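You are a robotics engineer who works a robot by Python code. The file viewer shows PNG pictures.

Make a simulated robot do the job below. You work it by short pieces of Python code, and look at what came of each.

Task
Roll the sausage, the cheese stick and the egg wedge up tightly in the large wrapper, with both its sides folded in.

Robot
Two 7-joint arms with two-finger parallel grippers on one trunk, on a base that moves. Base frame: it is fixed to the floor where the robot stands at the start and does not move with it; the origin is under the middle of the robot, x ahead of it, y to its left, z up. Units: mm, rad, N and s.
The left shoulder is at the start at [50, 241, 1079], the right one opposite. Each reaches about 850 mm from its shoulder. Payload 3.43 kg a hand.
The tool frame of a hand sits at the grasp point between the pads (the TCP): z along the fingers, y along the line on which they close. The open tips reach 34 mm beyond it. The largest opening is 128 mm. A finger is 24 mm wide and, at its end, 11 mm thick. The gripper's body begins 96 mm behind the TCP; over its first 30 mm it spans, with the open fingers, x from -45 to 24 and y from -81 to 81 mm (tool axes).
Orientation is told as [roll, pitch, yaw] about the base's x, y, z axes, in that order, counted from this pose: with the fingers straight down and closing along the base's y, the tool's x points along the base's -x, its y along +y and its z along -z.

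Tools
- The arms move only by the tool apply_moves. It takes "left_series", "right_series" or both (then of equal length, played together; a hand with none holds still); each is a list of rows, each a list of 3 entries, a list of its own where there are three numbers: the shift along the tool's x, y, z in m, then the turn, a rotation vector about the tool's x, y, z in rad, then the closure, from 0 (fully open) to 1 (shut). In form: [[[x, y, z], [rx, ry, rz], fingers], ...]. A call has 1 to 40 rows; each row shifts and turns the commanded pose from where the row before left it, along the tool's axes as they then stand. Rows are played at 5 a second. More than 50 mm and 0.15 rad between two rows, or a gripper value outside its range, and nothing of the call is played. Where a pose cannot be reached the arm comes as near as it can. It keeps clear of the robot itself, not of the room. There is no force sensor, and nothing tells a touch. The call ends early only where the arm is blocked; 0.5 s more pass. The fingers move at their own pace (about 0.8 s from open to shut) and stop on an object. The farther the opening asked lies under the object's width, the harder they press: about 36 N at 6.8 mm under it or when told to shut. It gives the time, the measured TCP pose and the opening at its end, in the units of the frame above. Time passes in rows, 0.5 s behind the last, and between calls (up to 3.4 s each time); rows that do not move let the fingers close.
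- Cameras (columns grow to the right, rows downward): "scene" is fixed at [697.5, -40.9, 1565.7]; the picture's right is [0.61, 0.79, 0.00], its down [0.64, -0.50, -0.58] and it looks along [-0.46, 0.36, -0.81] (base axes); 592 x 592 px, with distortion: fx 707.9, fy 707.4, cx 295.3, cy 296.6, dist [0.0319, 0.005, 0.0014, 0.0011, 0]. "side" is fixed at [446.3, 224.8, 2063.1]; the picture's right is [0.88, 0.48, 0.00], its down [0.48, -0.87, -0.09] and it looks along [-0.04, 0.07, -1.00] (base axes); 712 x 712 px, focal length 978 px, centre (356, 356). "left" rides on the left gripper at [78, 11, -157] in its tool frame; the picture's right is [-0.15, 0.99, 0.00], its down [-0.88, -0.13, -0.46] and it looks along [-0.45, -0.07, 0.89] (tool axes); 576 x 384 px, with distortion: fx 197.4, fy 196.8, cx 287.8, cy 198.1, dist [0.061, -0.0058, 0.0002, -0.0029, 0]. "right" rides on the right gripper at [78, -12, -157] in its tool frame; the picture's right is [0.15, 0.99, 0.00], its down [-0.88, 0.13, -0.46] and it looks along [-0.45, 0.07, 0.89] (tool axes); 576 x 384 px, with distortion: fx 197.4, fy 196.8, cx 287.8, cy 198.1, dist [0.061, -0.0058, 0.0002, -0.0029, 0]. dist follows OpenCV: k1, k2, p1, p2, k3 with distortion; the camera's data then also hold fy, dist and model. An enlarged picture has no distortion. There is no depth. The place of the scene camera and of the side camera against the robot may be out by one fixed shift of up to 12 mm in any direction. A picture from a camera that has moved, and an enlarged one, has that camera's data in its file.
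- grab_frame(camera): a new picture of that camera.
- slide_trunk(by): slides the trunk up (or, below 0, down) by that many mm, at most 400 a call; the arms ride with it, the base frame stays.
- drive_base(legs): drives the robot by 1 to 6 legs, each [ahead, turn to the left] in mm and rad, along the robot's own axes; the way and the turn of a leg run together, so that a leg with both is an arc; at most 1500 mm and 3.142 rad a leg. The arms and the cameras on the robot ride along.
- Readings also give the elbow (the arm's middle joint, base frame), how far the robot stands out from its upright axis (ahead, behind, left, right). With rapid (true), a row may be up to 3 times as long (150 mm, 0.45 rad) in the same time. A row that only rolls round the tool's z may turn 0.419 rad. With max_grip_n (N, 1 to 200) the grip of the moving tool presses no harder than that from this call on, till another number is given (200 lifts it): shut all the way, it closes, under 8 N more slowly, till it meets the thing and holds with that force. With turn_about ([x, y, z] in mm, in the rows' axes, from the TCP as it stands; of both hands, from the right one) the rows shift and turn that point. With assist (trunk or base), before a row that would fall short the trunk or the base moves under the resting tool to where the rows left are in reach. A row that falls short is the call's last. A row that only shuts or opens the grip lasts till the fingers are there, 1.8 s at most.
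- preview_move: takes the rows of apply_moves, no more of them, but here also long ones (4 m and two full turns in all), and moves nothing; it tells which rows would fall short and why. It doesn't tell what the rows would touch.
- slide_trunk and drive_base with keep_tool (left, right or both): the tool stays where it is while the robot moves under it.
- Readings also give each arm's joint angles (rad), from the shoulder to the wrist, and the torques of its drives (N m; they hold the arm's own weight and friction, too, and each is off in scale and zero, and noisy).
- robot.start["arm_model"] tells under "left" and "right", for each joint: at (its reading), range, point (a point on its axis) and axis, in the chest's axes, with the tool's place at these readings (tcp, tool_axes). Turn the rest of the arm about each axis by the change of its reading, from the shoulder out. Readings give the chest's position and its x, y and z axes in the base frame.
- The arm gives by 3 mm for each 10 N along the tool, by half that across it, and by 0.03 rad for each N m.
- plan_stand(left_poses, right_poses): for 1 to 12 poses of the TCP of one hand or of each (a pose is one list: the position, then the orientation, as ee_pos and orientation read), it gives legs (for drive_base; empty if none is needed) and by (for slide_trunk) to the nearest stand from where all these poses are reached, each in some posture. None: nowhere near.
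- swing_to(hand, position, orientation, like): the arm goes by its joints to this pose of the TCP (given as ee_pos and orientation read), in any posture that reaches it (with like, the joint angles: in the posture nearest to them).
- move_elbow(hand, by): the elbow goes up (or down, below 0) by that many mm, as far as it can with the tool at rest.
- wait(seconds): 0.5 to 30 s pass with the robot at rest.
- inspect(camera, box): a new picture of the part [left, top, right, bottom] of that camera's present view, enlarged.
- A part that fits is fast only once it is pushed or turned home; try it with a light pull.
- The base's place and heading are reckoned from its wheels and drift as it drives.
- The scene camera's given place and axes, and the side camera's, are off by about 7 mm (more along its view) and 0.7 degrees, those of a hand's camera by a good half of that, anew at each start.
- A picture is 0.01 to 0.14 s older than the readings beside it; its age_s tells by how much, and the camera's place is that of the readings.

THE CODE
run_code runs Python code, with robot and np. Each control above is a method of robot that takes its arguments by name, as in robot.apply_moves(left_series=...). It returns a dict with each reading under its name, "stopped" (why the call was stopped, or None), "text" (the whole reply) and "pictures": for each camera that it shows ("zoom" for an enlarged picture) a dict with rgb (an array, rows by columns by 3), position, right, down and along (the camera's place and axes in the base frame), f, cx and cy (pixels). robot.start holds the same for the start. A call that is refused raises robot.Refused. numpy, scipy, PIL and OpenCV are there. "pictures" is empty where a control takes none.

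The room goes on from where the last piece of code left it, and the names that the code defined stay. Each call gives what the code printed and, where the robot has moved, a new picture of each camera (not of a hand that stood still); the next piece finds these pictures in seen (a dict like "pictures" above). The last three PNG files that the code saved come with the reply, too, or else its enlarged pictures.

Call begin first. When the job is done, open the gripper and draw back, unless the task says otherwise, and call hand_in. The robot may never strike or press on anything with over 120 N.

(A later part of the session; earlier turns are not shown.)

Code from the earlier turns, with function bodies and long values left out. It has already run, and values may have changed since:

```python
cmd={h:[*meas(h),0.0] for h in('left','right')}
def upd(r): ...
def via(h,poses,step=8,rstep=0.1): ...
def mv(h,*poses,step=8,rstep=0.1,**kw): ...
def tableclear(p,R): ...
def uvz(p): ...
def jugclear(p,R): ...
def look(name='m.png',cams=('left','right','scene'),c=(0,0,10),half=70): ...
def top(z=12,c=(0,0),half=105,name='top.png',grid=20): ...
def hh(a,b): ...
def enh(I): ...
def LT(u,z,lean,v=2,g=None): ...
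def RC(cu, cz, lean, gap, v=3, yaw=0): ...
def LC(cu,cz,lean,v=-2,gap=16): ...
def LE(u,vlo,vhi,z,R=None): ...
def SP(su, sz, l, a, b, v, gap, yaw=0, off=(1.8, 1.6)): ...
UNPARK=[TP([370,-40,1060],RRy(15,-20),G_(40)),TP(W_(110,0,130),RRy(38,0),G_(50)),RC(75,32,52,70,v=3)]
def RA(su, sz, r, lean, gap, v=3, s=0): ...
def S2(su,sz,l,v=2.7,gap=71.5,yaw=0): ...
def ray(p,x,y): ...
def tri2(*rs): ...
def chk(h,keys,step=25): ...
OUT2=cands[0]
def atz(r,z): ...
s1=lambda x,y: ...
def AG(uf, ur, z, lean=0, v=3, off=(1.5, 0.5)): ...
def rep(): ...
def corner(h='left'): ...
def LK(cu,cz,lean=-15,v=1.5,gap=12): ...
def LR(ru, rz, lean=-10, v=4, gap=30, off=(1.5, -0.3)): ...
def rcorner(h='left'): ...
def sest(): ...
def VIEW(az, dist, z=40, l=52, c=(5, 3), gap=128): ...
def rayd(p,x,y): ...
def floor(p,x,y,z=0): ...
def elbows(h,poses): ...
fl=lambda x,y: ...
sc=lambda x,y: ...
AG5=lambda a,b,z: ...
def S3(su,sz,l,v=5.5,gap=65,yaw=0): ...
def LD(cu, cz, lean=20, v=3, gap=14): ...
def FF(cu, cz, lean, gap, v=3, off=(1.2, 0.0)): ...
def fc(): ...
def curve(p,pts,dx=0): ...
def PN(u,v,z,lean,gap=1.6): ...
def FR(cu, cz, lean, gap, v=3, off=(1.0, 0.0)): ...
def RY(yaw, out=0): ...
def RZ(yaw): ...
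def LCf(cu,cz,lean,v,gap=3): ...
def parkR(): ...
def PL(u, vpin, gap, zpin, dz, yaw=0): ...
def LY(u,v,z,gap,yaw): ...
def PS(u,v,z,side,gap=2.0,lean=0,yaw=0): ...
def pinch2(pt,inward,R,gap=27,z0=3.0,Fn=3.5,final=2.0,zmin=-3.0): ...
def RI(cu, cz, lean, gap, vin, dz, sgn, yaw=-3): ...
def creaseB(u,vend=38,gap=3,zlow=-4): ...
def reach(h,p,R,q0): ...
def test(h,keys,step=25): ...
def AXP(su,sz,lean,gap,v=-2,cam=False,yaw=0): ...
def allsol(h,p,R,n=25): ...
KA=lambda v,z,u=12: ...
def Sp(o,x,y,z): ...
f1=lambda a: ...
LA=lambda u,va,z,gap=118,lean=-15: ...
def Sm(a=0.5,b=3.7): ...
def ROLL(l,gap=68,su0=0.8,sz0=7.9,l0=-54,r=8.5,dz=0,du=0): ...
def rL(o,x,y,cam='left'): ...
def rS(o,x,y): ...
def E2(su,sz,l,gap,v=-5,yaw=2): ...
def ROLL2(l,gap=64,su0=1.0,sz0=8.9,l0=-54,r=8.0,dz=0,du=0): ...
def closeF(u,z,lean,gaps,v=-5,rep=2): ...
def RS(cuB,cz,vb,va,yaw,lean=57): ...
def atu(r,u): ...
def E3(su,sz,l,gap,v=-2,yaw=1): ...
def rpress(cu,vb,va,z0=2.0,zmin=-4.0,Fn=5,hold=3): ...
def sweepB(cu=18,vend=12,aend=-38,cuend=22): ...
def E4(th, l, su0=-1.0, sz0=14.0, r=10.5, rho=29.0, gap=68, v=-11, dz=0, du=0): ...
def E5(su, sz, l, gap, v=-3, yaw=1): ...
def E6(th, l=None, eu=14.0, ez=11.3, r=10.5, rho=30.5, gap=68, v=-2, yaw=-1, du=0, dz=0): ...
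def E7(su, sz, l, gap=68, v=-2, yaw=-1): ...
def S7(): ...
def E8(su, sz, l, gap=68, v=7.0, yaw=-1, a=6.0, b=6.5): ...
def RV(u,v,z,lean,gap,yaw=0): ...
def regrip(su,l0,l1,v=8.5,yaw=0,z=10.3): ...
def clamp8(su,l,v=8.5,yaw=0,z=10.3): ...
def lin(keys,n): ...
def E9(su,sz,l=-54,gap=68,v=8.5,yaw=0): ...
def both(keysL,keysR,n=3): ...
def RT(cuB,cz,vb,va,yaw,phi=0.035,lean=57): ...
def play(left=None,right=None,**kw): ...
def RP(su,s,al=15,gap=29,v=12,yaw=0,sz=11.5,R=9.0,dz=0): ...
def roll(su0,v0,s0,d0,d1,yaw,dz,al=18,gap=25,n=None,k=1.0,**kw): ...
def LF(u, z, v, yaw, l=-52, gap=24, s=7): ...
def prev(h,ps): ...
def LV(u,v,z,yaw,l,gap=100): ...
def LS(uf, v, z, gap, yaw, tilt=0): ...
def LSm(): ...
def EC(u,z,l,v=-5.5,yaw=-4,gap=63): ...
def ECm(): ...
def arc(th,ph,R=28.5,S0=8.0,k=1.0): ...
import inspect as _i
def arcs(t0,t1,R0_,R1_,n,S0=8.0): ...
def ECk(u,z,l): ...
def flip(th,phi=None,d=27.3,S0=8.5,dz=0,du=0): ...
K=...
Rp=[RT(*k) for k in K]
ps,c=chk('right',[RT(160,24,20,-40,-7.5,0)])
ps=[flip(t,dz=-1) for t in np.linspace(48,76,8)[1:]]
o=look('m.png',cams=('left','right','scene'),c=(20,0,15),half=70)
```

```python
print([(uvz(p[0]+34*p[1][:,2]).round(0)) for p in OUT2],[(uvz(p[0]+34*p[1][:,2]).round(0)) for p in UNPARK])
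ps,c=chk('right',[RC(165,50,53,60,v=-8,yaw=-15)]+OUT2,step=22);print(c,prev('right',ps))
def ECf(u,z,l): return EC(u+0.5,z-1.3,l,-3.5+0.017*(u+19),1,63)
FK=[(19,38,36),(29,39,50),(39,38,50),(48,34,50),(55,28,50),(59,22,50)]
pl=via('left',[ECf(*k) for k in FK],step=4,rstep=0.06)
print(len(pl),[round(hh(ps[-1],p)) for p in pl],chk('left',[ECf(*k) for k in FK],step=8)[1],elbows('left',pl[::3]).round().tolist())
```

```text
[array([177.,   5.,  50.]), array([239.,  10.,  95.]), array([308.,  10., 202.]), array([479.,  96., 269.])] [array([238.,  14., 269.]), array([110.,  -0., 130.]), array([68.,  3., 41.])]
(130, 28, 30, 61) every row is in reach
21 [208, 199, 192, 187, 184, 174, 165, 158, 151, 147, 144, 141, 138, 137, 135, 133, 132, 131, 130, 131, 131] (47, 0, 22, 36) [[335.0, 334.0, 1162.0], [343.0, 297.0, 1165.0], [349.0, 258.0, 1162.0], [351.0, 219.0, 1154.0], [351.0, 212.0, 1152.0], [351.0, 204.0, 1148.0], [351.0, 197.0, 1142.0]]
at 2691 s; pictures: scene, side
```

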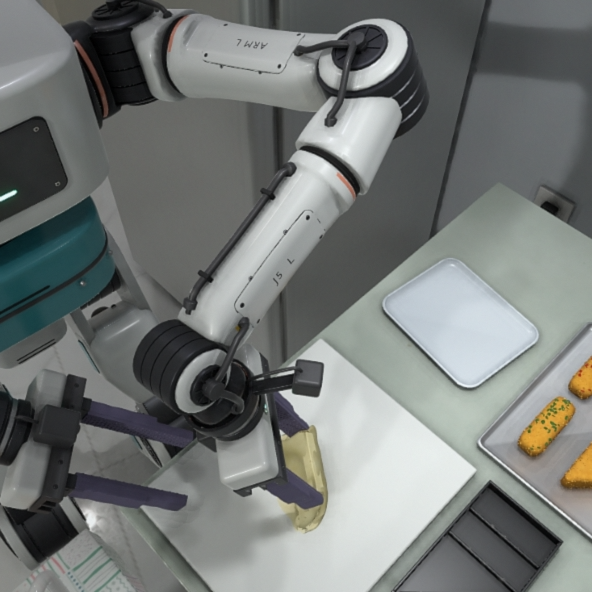

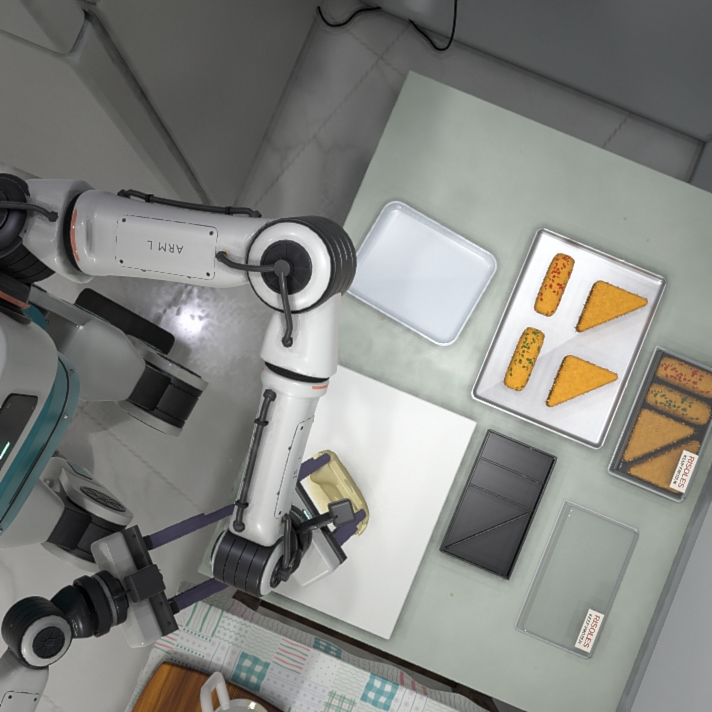

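```python
play(right=ps,quiet=True,minhh=10)
pl=via('left',[ECf(*k) for k in FK[:3]],step=3,rstep=0.05);print(prev('left',pl))
play(left=pl,quiet=True,minhh=10);upd(robot.wait(seconds=0.5));ECm()
o=look('m.png',cams=('left','scene'),c=(30,0,18),half=70)
top(z=15,c=(30,0),half=75,name='top.png',grid=10)
```

```text
every row is in reach
lean 50.5 S [39.6 37.8] v 0.4 gap 70.9 low corner [50.5 20.5]
at 2701 s; pictures: scene, right, left, side, m.png, top.png
```

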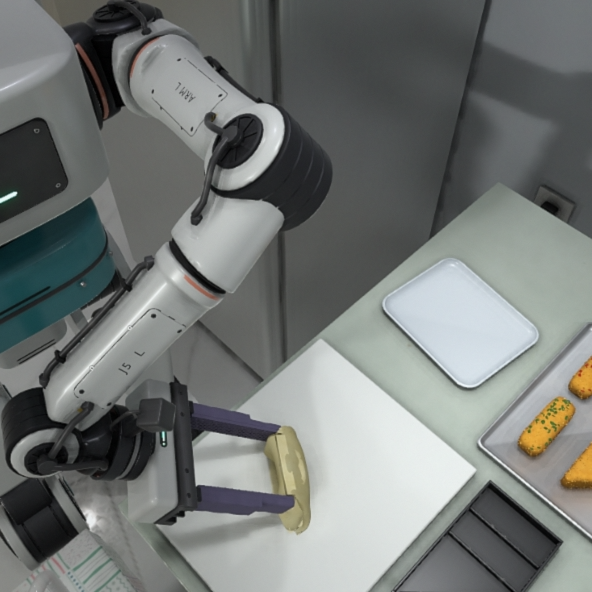

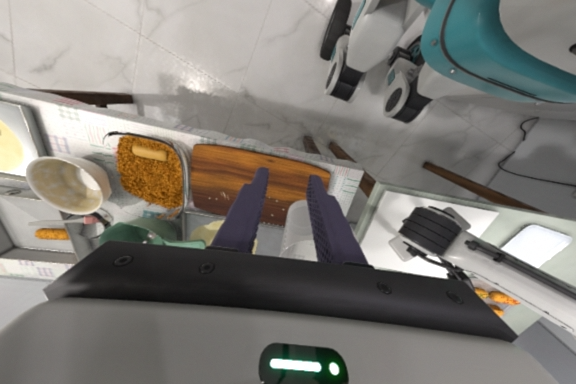

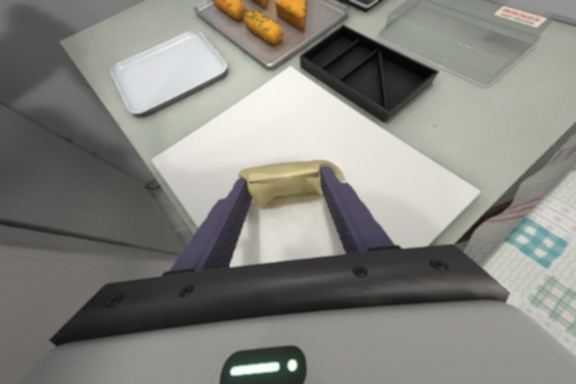

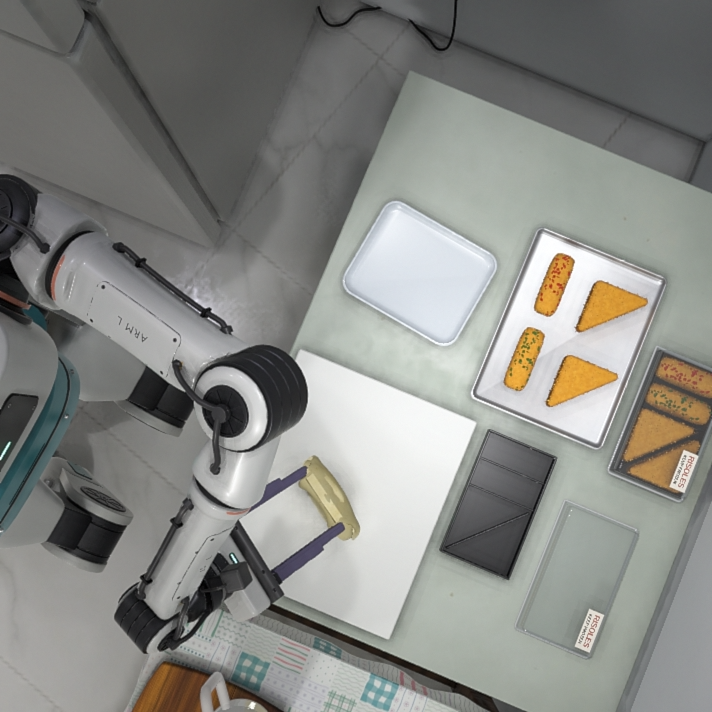

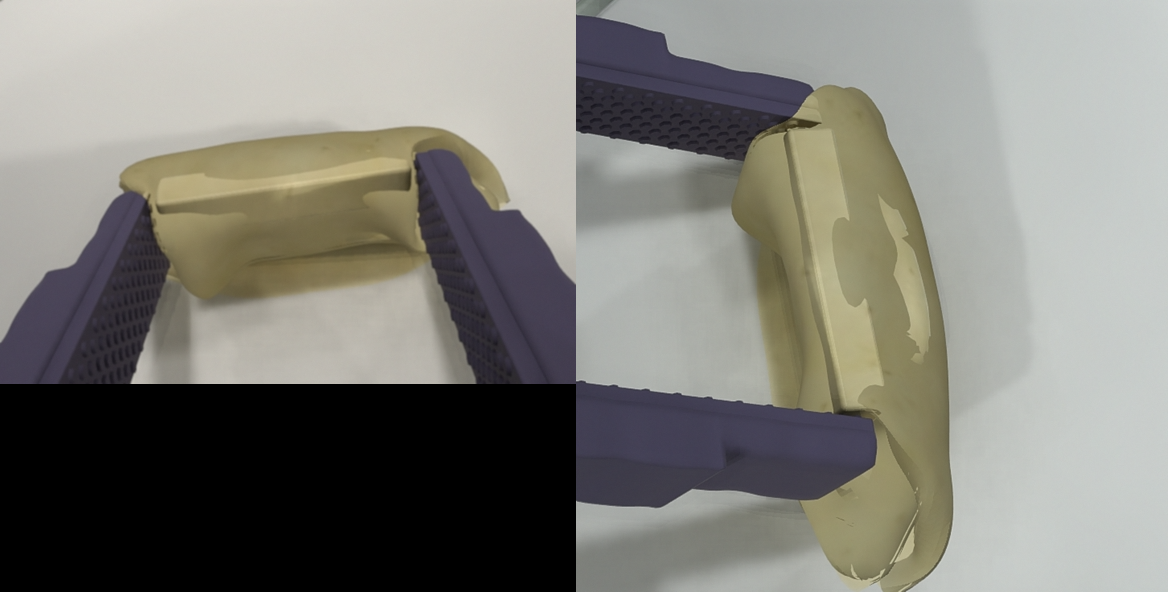

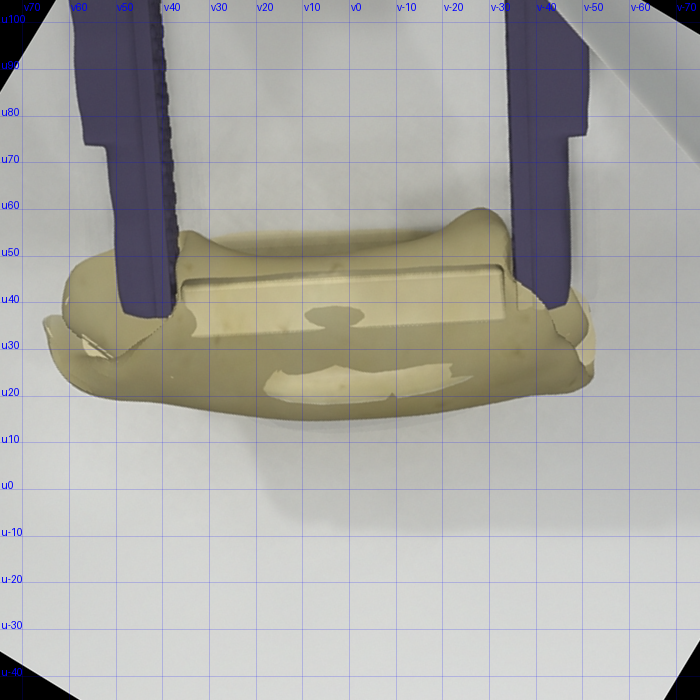

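```python
FK=[(48,36.5,50),(56,32.5,50)]
pl,c=chk('left',[ECf(*k) for k in FK],step=2.5);print(c,prev('left',pl));assert c[2]>15
play(left=pl,quiet=True,minhh=10);upd(robot.wait(seconds=0.5));ECm()
o=look('m.png',cams=('left','scene'),c=(42,0,15),half=70)
top(z=15,c=(42,0),half=75,name='top.png',grid=10)
```

```text
(49, 127, 24, 46) every row is in reach
lean 50.5 S [55.7 33.2] v 2.1 gap 70.9 low corner [66.7 15.9]
at 2704 s; pictures: scene, left, side, m.png, top.png
```

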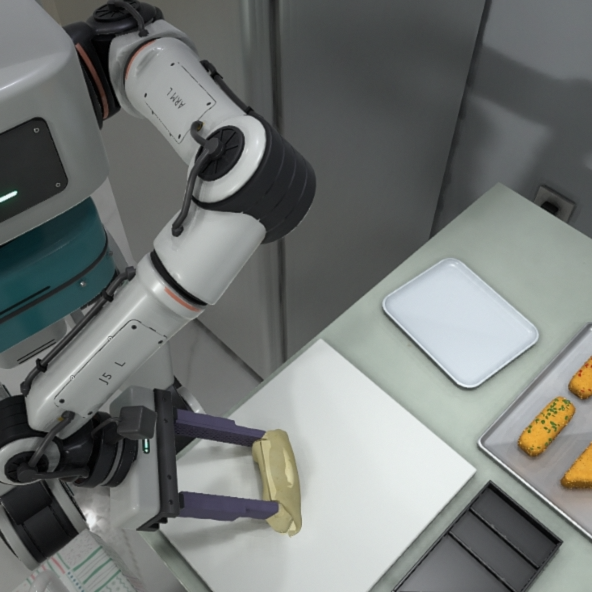

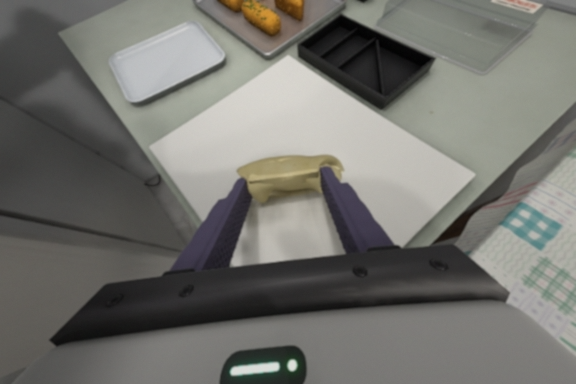

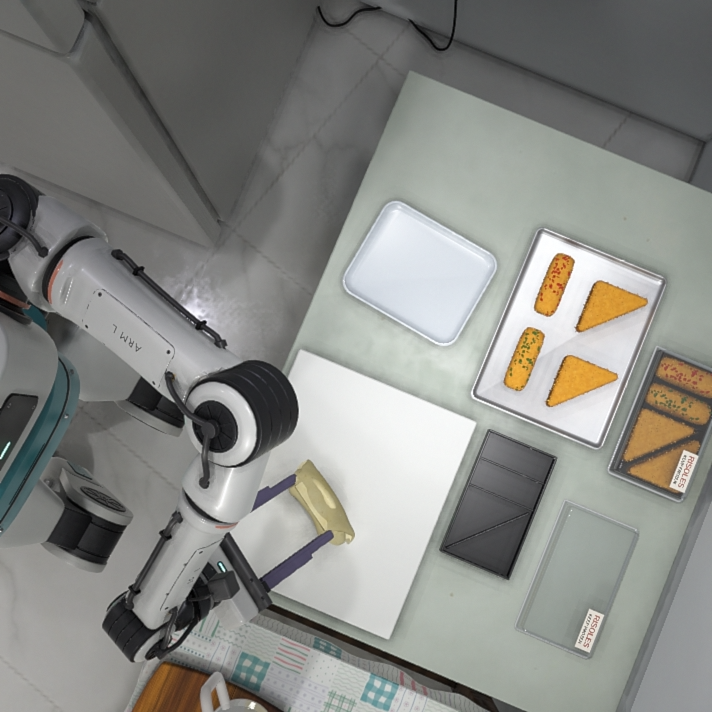

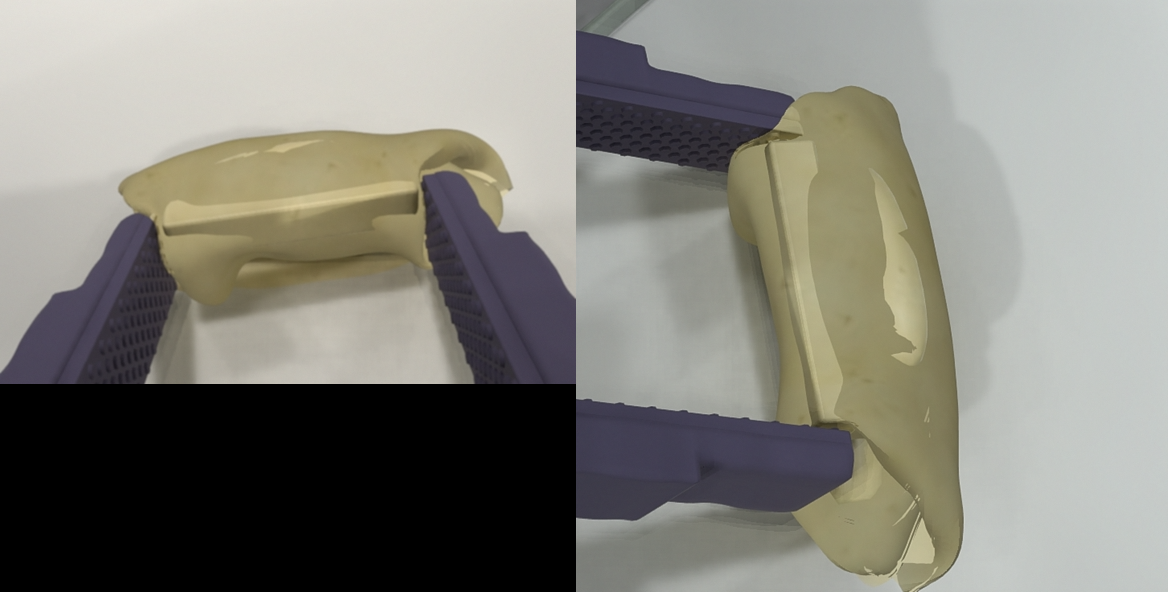

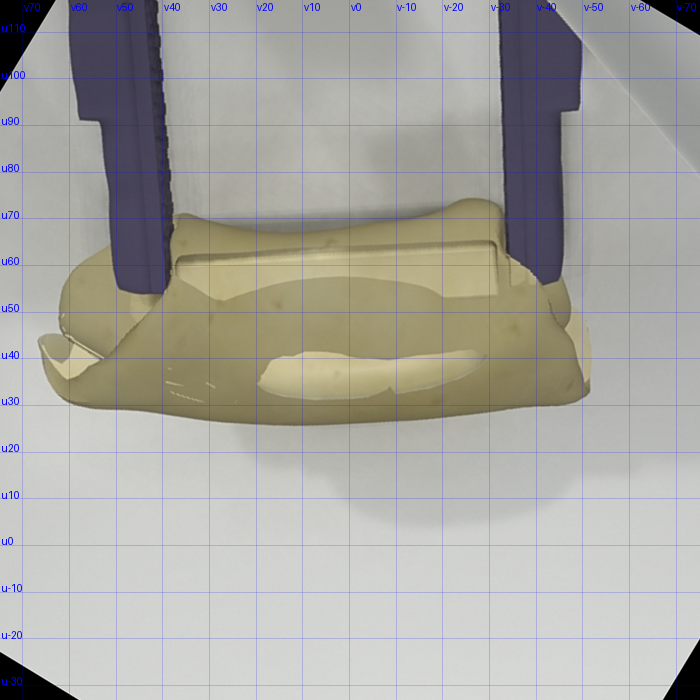

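```python
print('tail',atz(rL(o,300,280),0.5),atz(rL(o,380,271),0.5))
FK=[(64,28,53),(71,23,55)]
pl,c=chk('left',[ECf(*k) for k in FK],step=2.5);print(c,prev('left',pl));assert c[2]>14 and c[0]>15 and c[3]>8
play(left=pl,quiet=True,minhh=10);upd(robot.wait(seconds=0.5));ECm()
o=look('m.png',cams=('left','scene'),c=(55,5,12),half=70)
top(z=15,c=(55,5),half=75,name='top.png',grid=10)
```

```text
tail [64.7  0.   0.5] [64.7 24.8  0.5]
(48, 124, 13, 21) every row is in reach
Traceback (most recent call last):
  File "code561", line 3, in <module>
    pl,c=chk('left',[ECf(*k) for k in FK],step=2.5);print(c,prev('left',pl));assert c[2]>14 and c[0]>15 and c[3]>8
                                                                                    ^^^^^^^^^^^^^^^^^^^^^^^^^^^^^^
AssertionError
at 2704 s; pictures: scene, side
```

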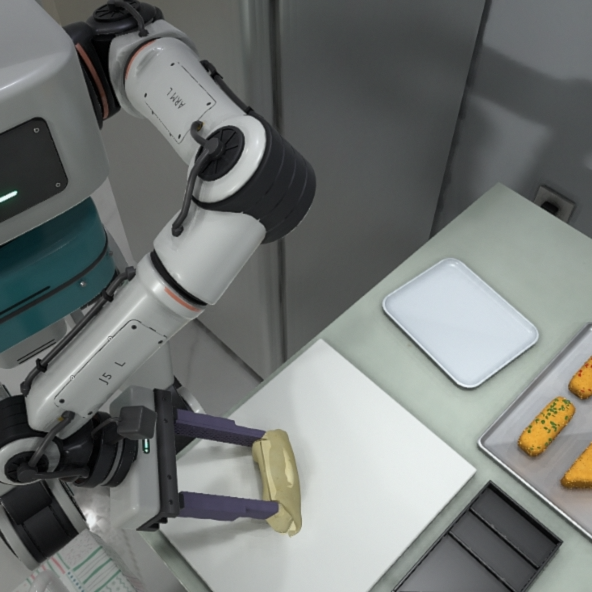

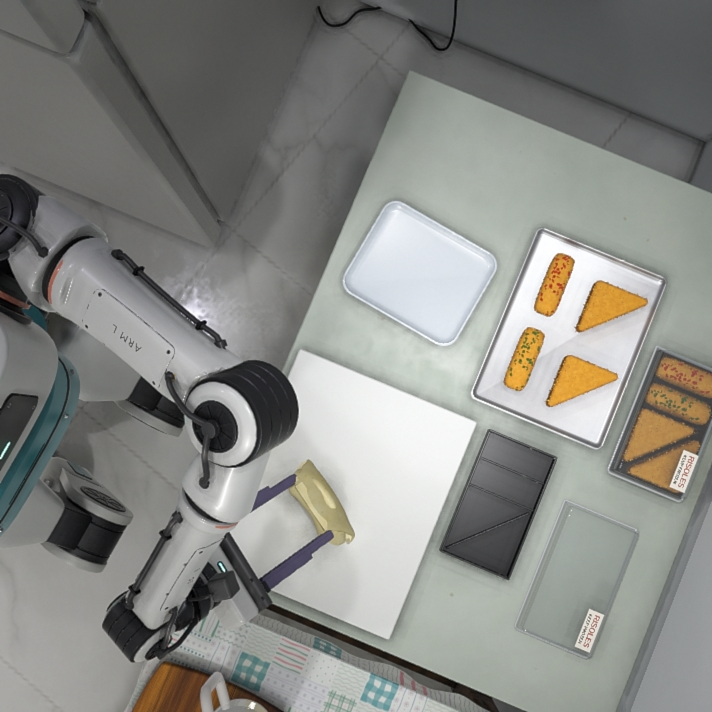

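```python
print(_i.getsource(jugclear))
for l in (50,52,54):
    for v in (0,-4):
        k=EC(71.5,21.7,l,-2+v,1,63);print(l,v,round(jugclear(k[0],k[1])),round(tableclear(k[0],k[1])))
FK=[(64,28,52),(71,23,52)]
pl,c=chk('left',[ECf(*k) for k in FK],step=2.5);print(c,prev('left',pl));assert c[2]>14 and c[0]>15 and c[3]>8
play(left=pl,quiet=True,minhh=10);upd(robot.wait(seconds=0.5));ECm()
o=look('m.png',cams=('left','scene'),c=(55,5,12),half=70)
top(z=15,c=(55,5),half=75,name='top.png',grid=10)
```

```text
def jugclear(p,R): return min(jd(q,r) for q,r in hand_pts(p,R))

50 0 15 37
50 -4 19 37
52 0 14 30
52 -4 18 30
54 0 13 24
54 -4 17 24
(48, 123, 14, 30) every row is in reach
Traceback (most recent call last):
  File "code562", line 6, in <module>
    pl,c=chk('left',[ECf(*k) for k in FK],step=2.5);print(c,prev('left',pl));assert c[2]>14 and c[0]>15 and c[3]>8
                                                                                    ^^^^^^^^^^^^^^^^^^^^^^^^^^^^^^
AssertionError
at 2704 s; pictures: scene, side
```

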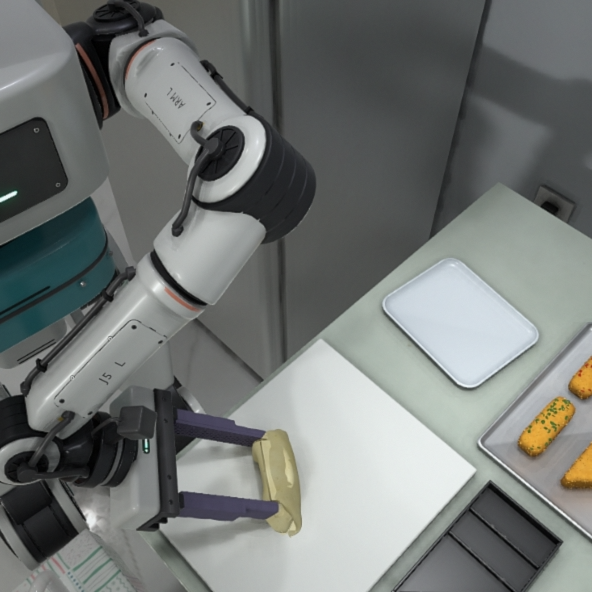

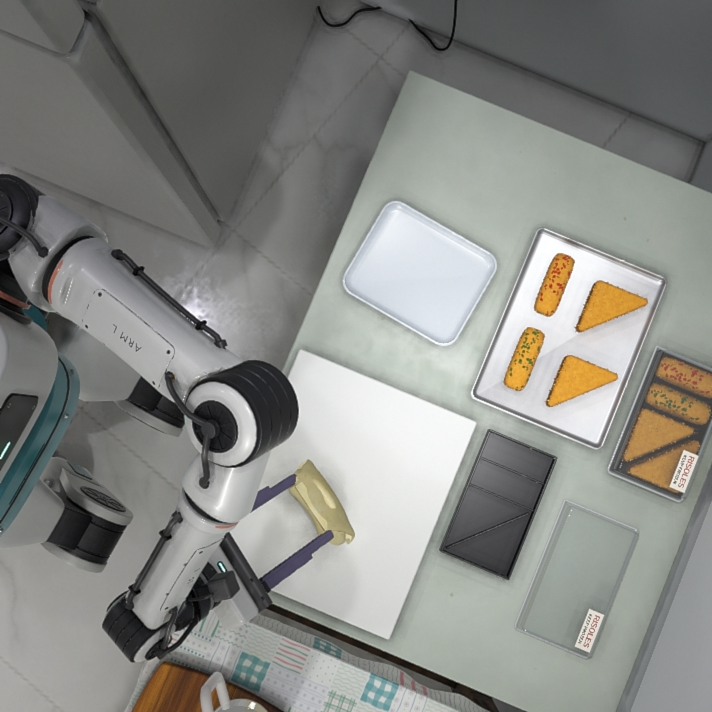

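```python
keys=[EC(64.5,26.7,52,-3.5,0,63),EC(71.5,21.5,54,-4,-1,63)]
pl,c=chk('left',keys,step=2.5);print(c,prev('left',pl));assert c[2]>15 and c[0]>15 and c[3]>8
play(left=pl,quiet=True,minhh=10);upd(robot.wait(seconds=0.5));ECm()
o=look('m.png',cams=('left','scene'),c=(55,5,12),half=70)
top(z=15,c=(55,5),half=75,name='top.png',grid=10)
```

```text
(50, 126, 20, 24) every row is in reach
lean 54.5 S [70.5 23.1] v -1.0 gap 70.9 low corner [80.3  5.2]
at 2706 s; pictures: scene, left, side, m.png, top.png
```

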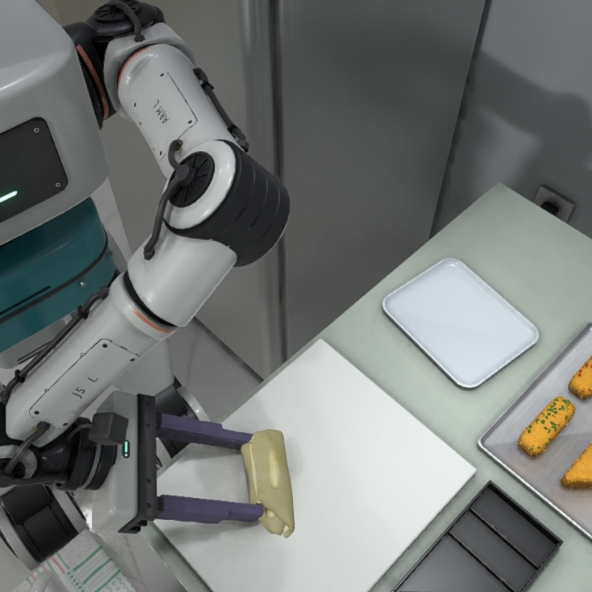

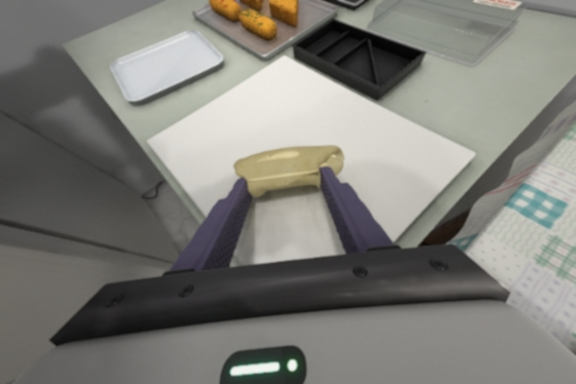

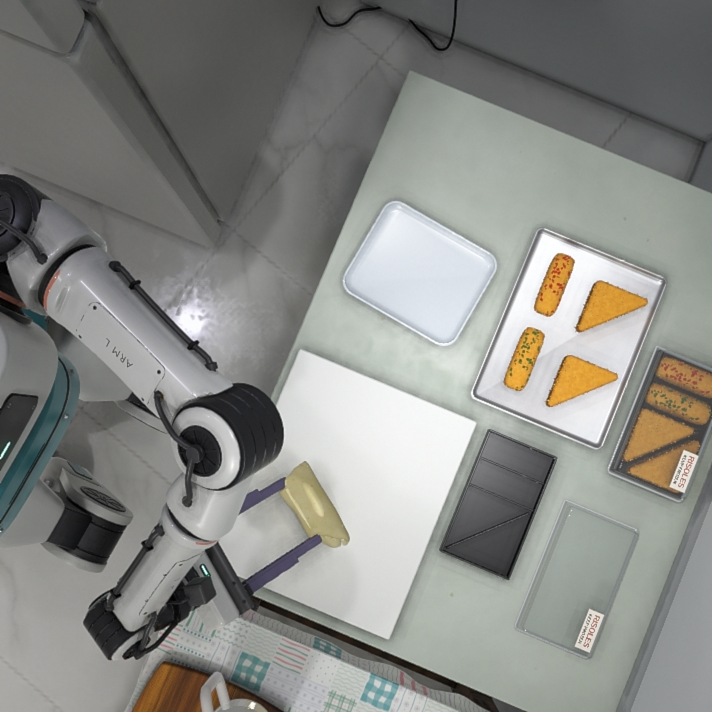

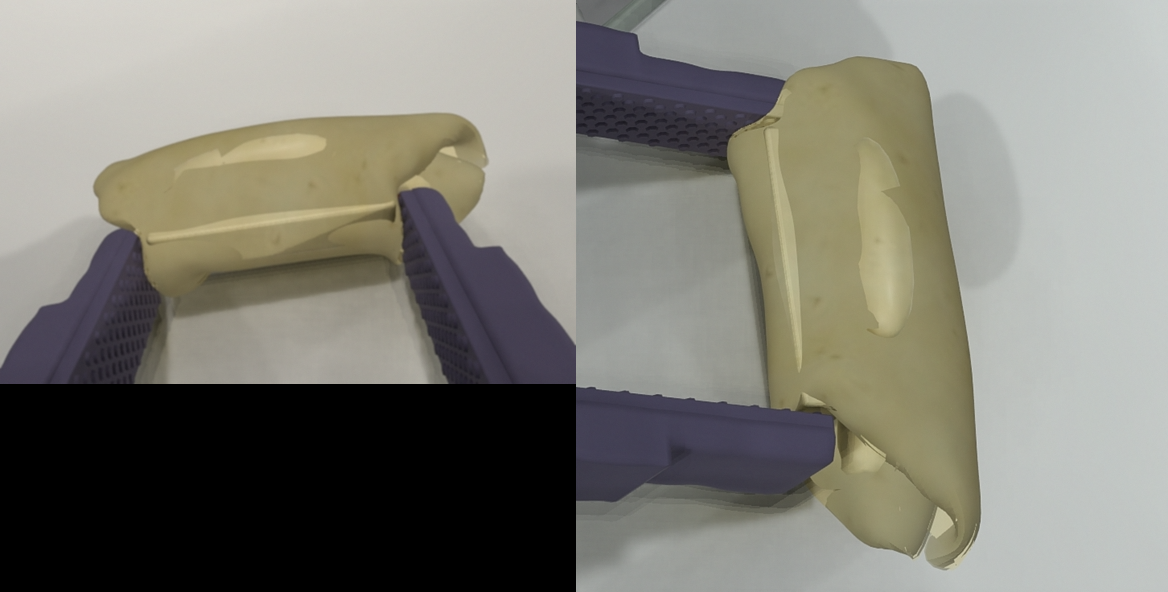

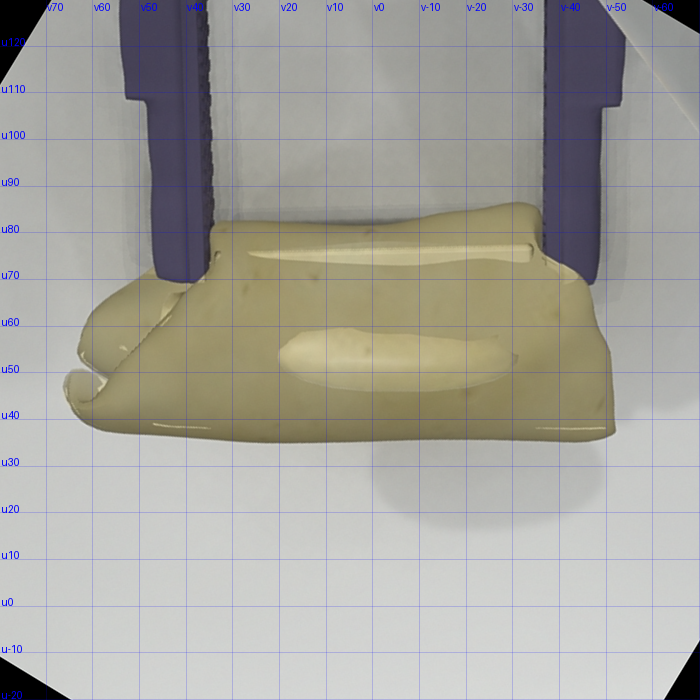

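```python
mv('left',EC(72.5,20.3,54,-4,-1,63),step=1,quiet=True);upd(robot.wait(seconds=0.5));ECm()
for g in (75,80,86):
    mv('left',EC(72.5,20.3,54,-4,-1,g),quiet=True);upd(robot.wait(seconds=0.9))
ECm()
o=look('m.png',cams=('left','scene'),c=(58,5,12),half=70)
top(z=15,c=(58,5),half=75,name='top.png',grid=10)
```

```text
lean 54.5 S [71.7 22.4] v -0.9 gap 70.9 low corner [81.5  4.5]
lean 54.5 S [71.7 22.4] v -0.9 gap 85.7 low corner [81.5  4.5]
at 2714 s; pictures: scene, left, side, m.png, top.png
```

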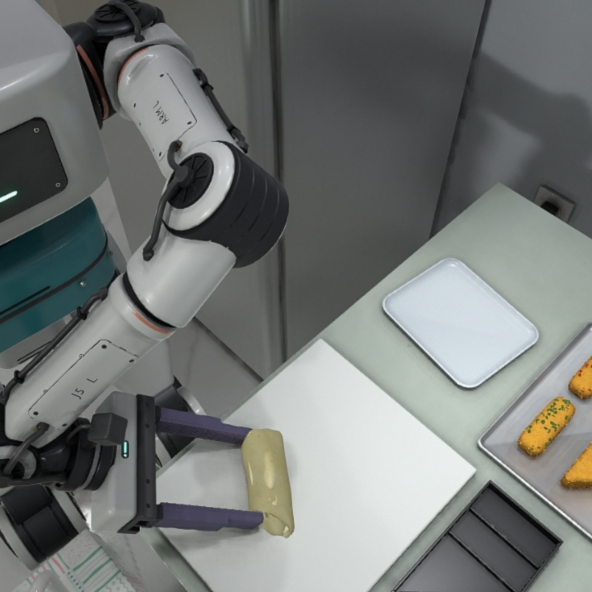

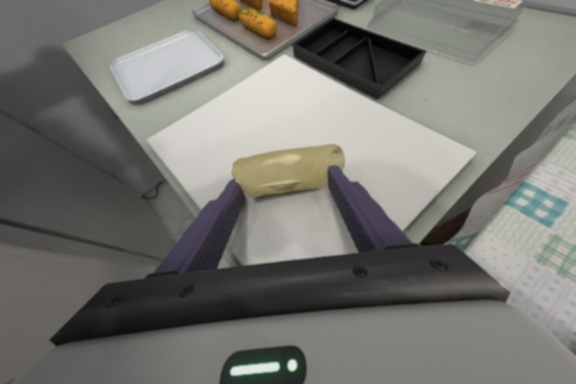

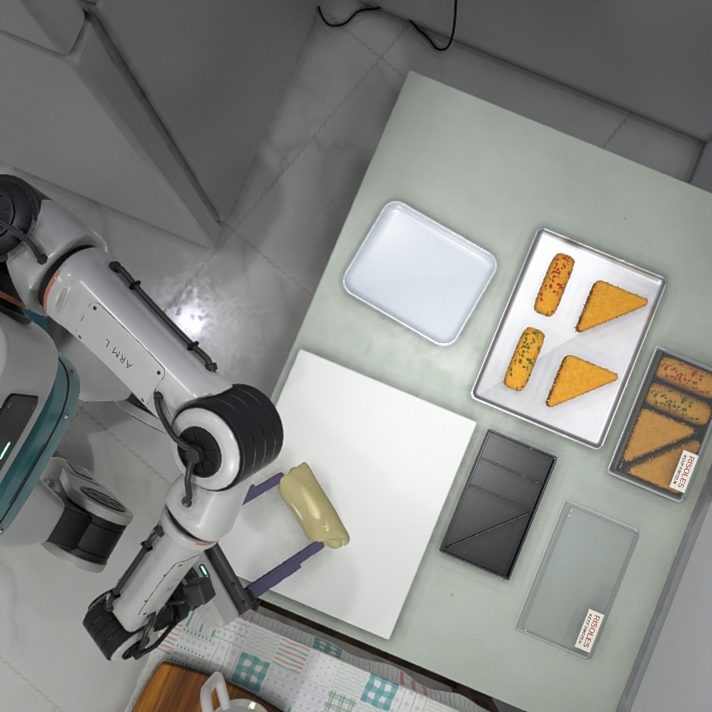

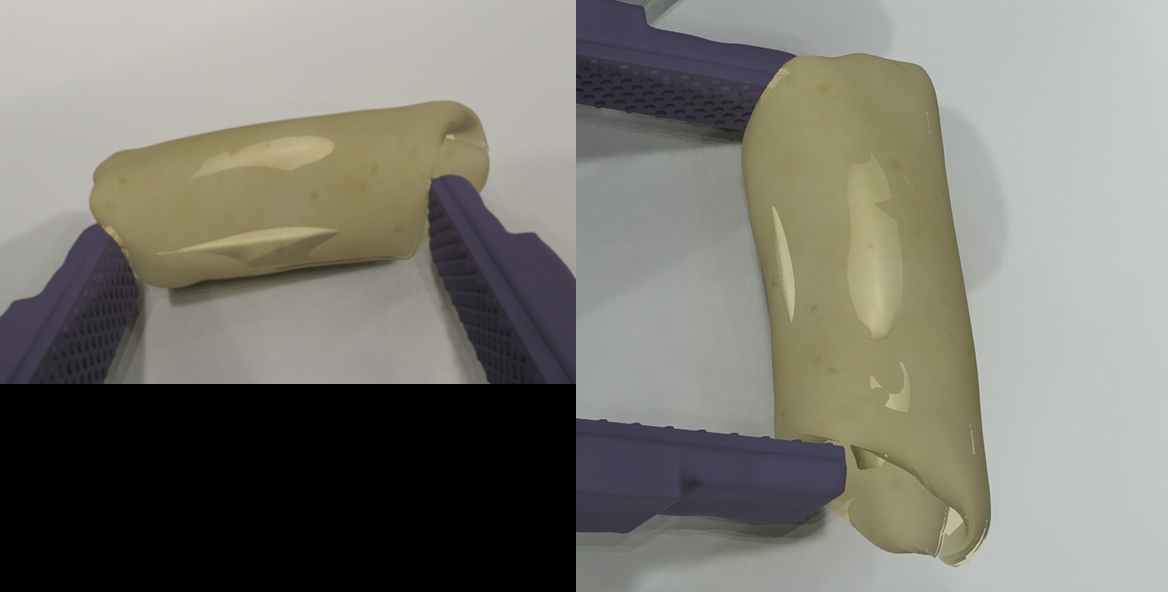

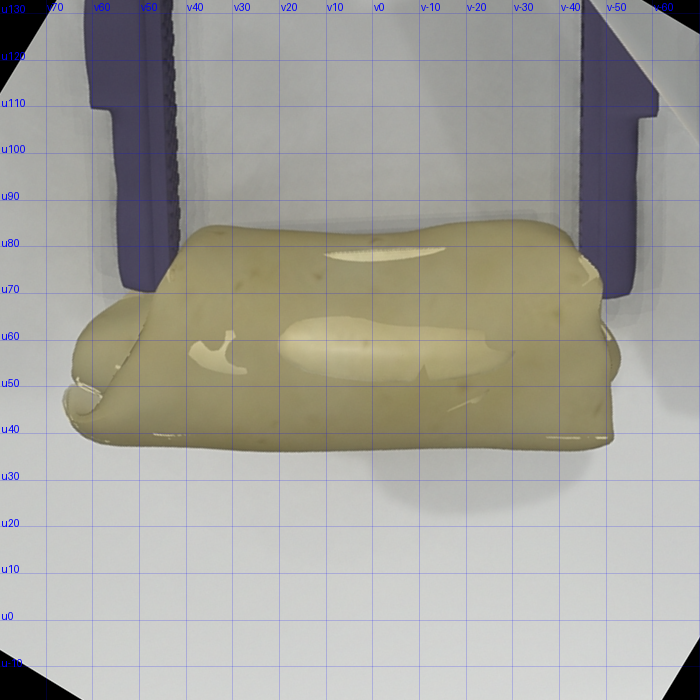

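```python
for g in (94,104):
    mv('left',EC(73.5,20.5,54,-4.5,-1,g),quiet=True);upd(robot.wait(seconds=0.8))
keys=[EC(80,26,52,-6,-2,108),EC(84,45,44,-8,-3,110),EC(80,70,30,-8,-3,110)]
pl,c=chk('left',keys,step=4);print(c,prev('left',pl));assert c[2]>15 and c[0]>15 and c[3]>8
play(left=pl,quiet=True,minhh=10);upd(robot.wait(seconds=2));ECm()
o=look('m.png',cams=('left','scene'),c=(58,5,12),half=72)
top(z=15,c=(58,5),half=75,name='top.png',grid=10)
```

```text
(61, 109, 22, 27) every row is in reach
lean 30.3 S [80.9 72.2] v -5.4 gap 109.7 low corner [97.1 59.8]
at 2723 s; pictures: scene, left, side, m.png, top.png
```

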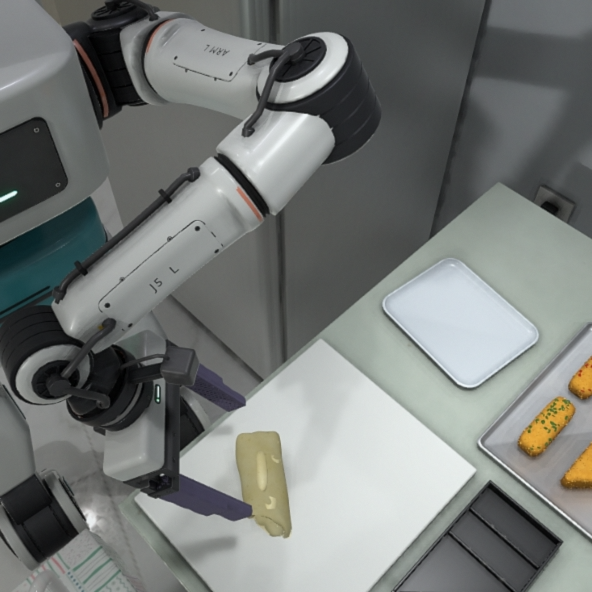

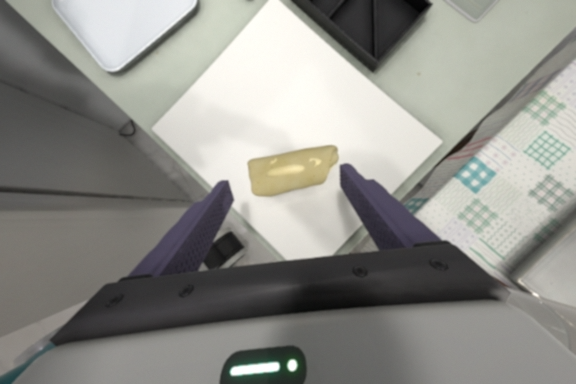

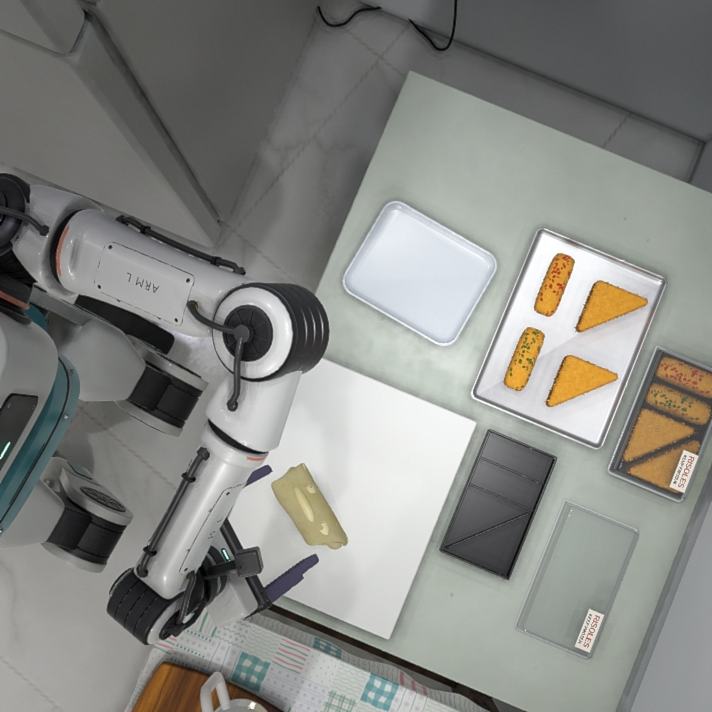

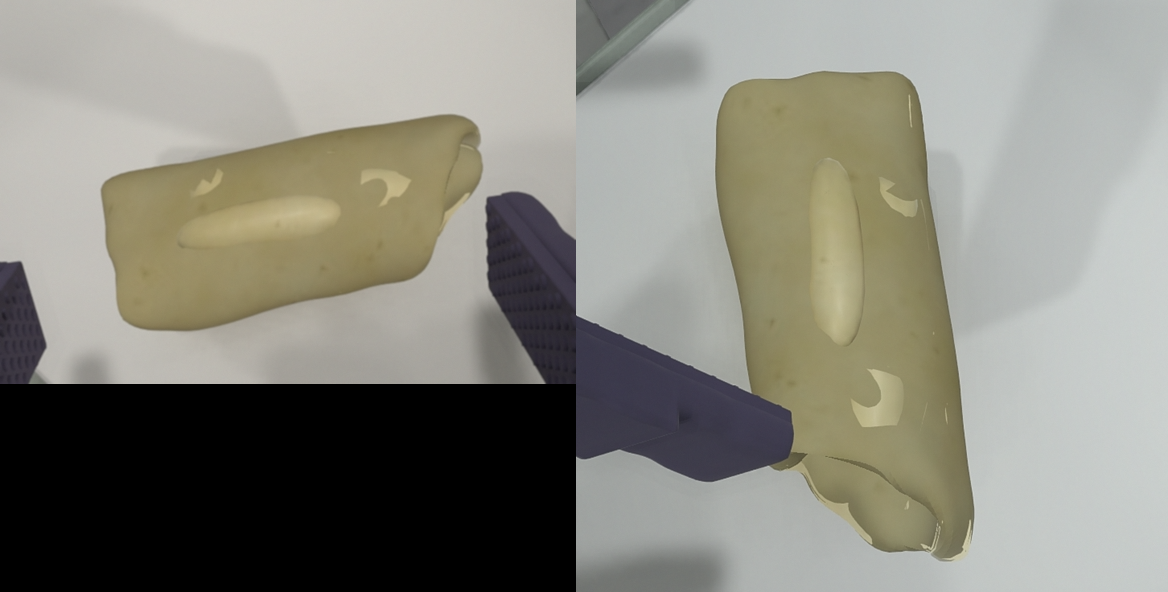

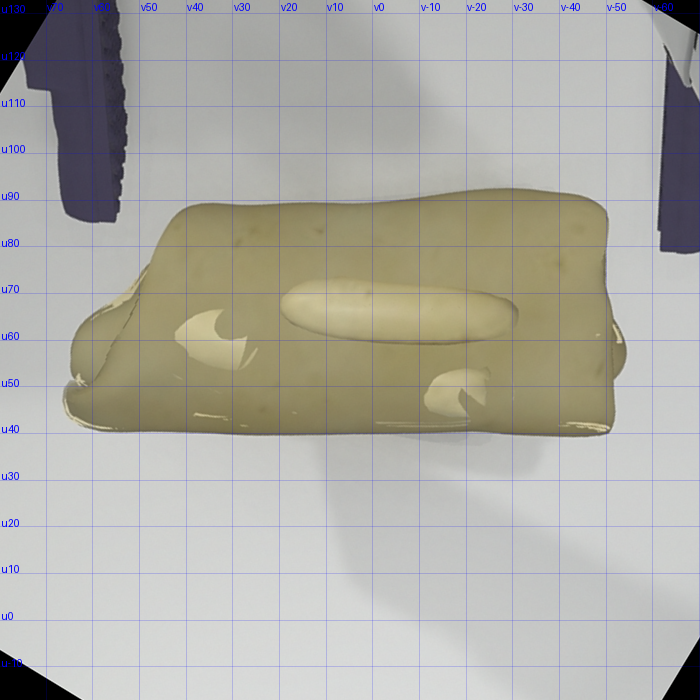

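```python
keys=[EC(50,75,0,0,0,110),EC(10,55,-35,3,0,110),EC(-8,22,-52,4,0,120)]
pl,c=chk('left',keys,step=14);print(c,prev('left',pl));assert c[2]>15 and c[0]>15 and c[3]>8
play(left=pl,quiet=True,minhh=10);upd(robot.wait(seconds=1));ECm()
o=look('m.png',cams=('left','scene'),c=(60,5,12),half=60)
o2=look('m2.png',cams=('left','scene'),c=(60,52,12),half=30)
top(z=15,c=(62,5),half=70,name='top.png',grid=10)
```

```text
(137, 137, 66, 51) every row is in reach
lean -51.3 S [-6.6 24.7] v 6.5 gap 120.1 low corner [-7.  20.3]
at 2728 s; pictures: scene, left, side, m.png, m2.png, top.png
```

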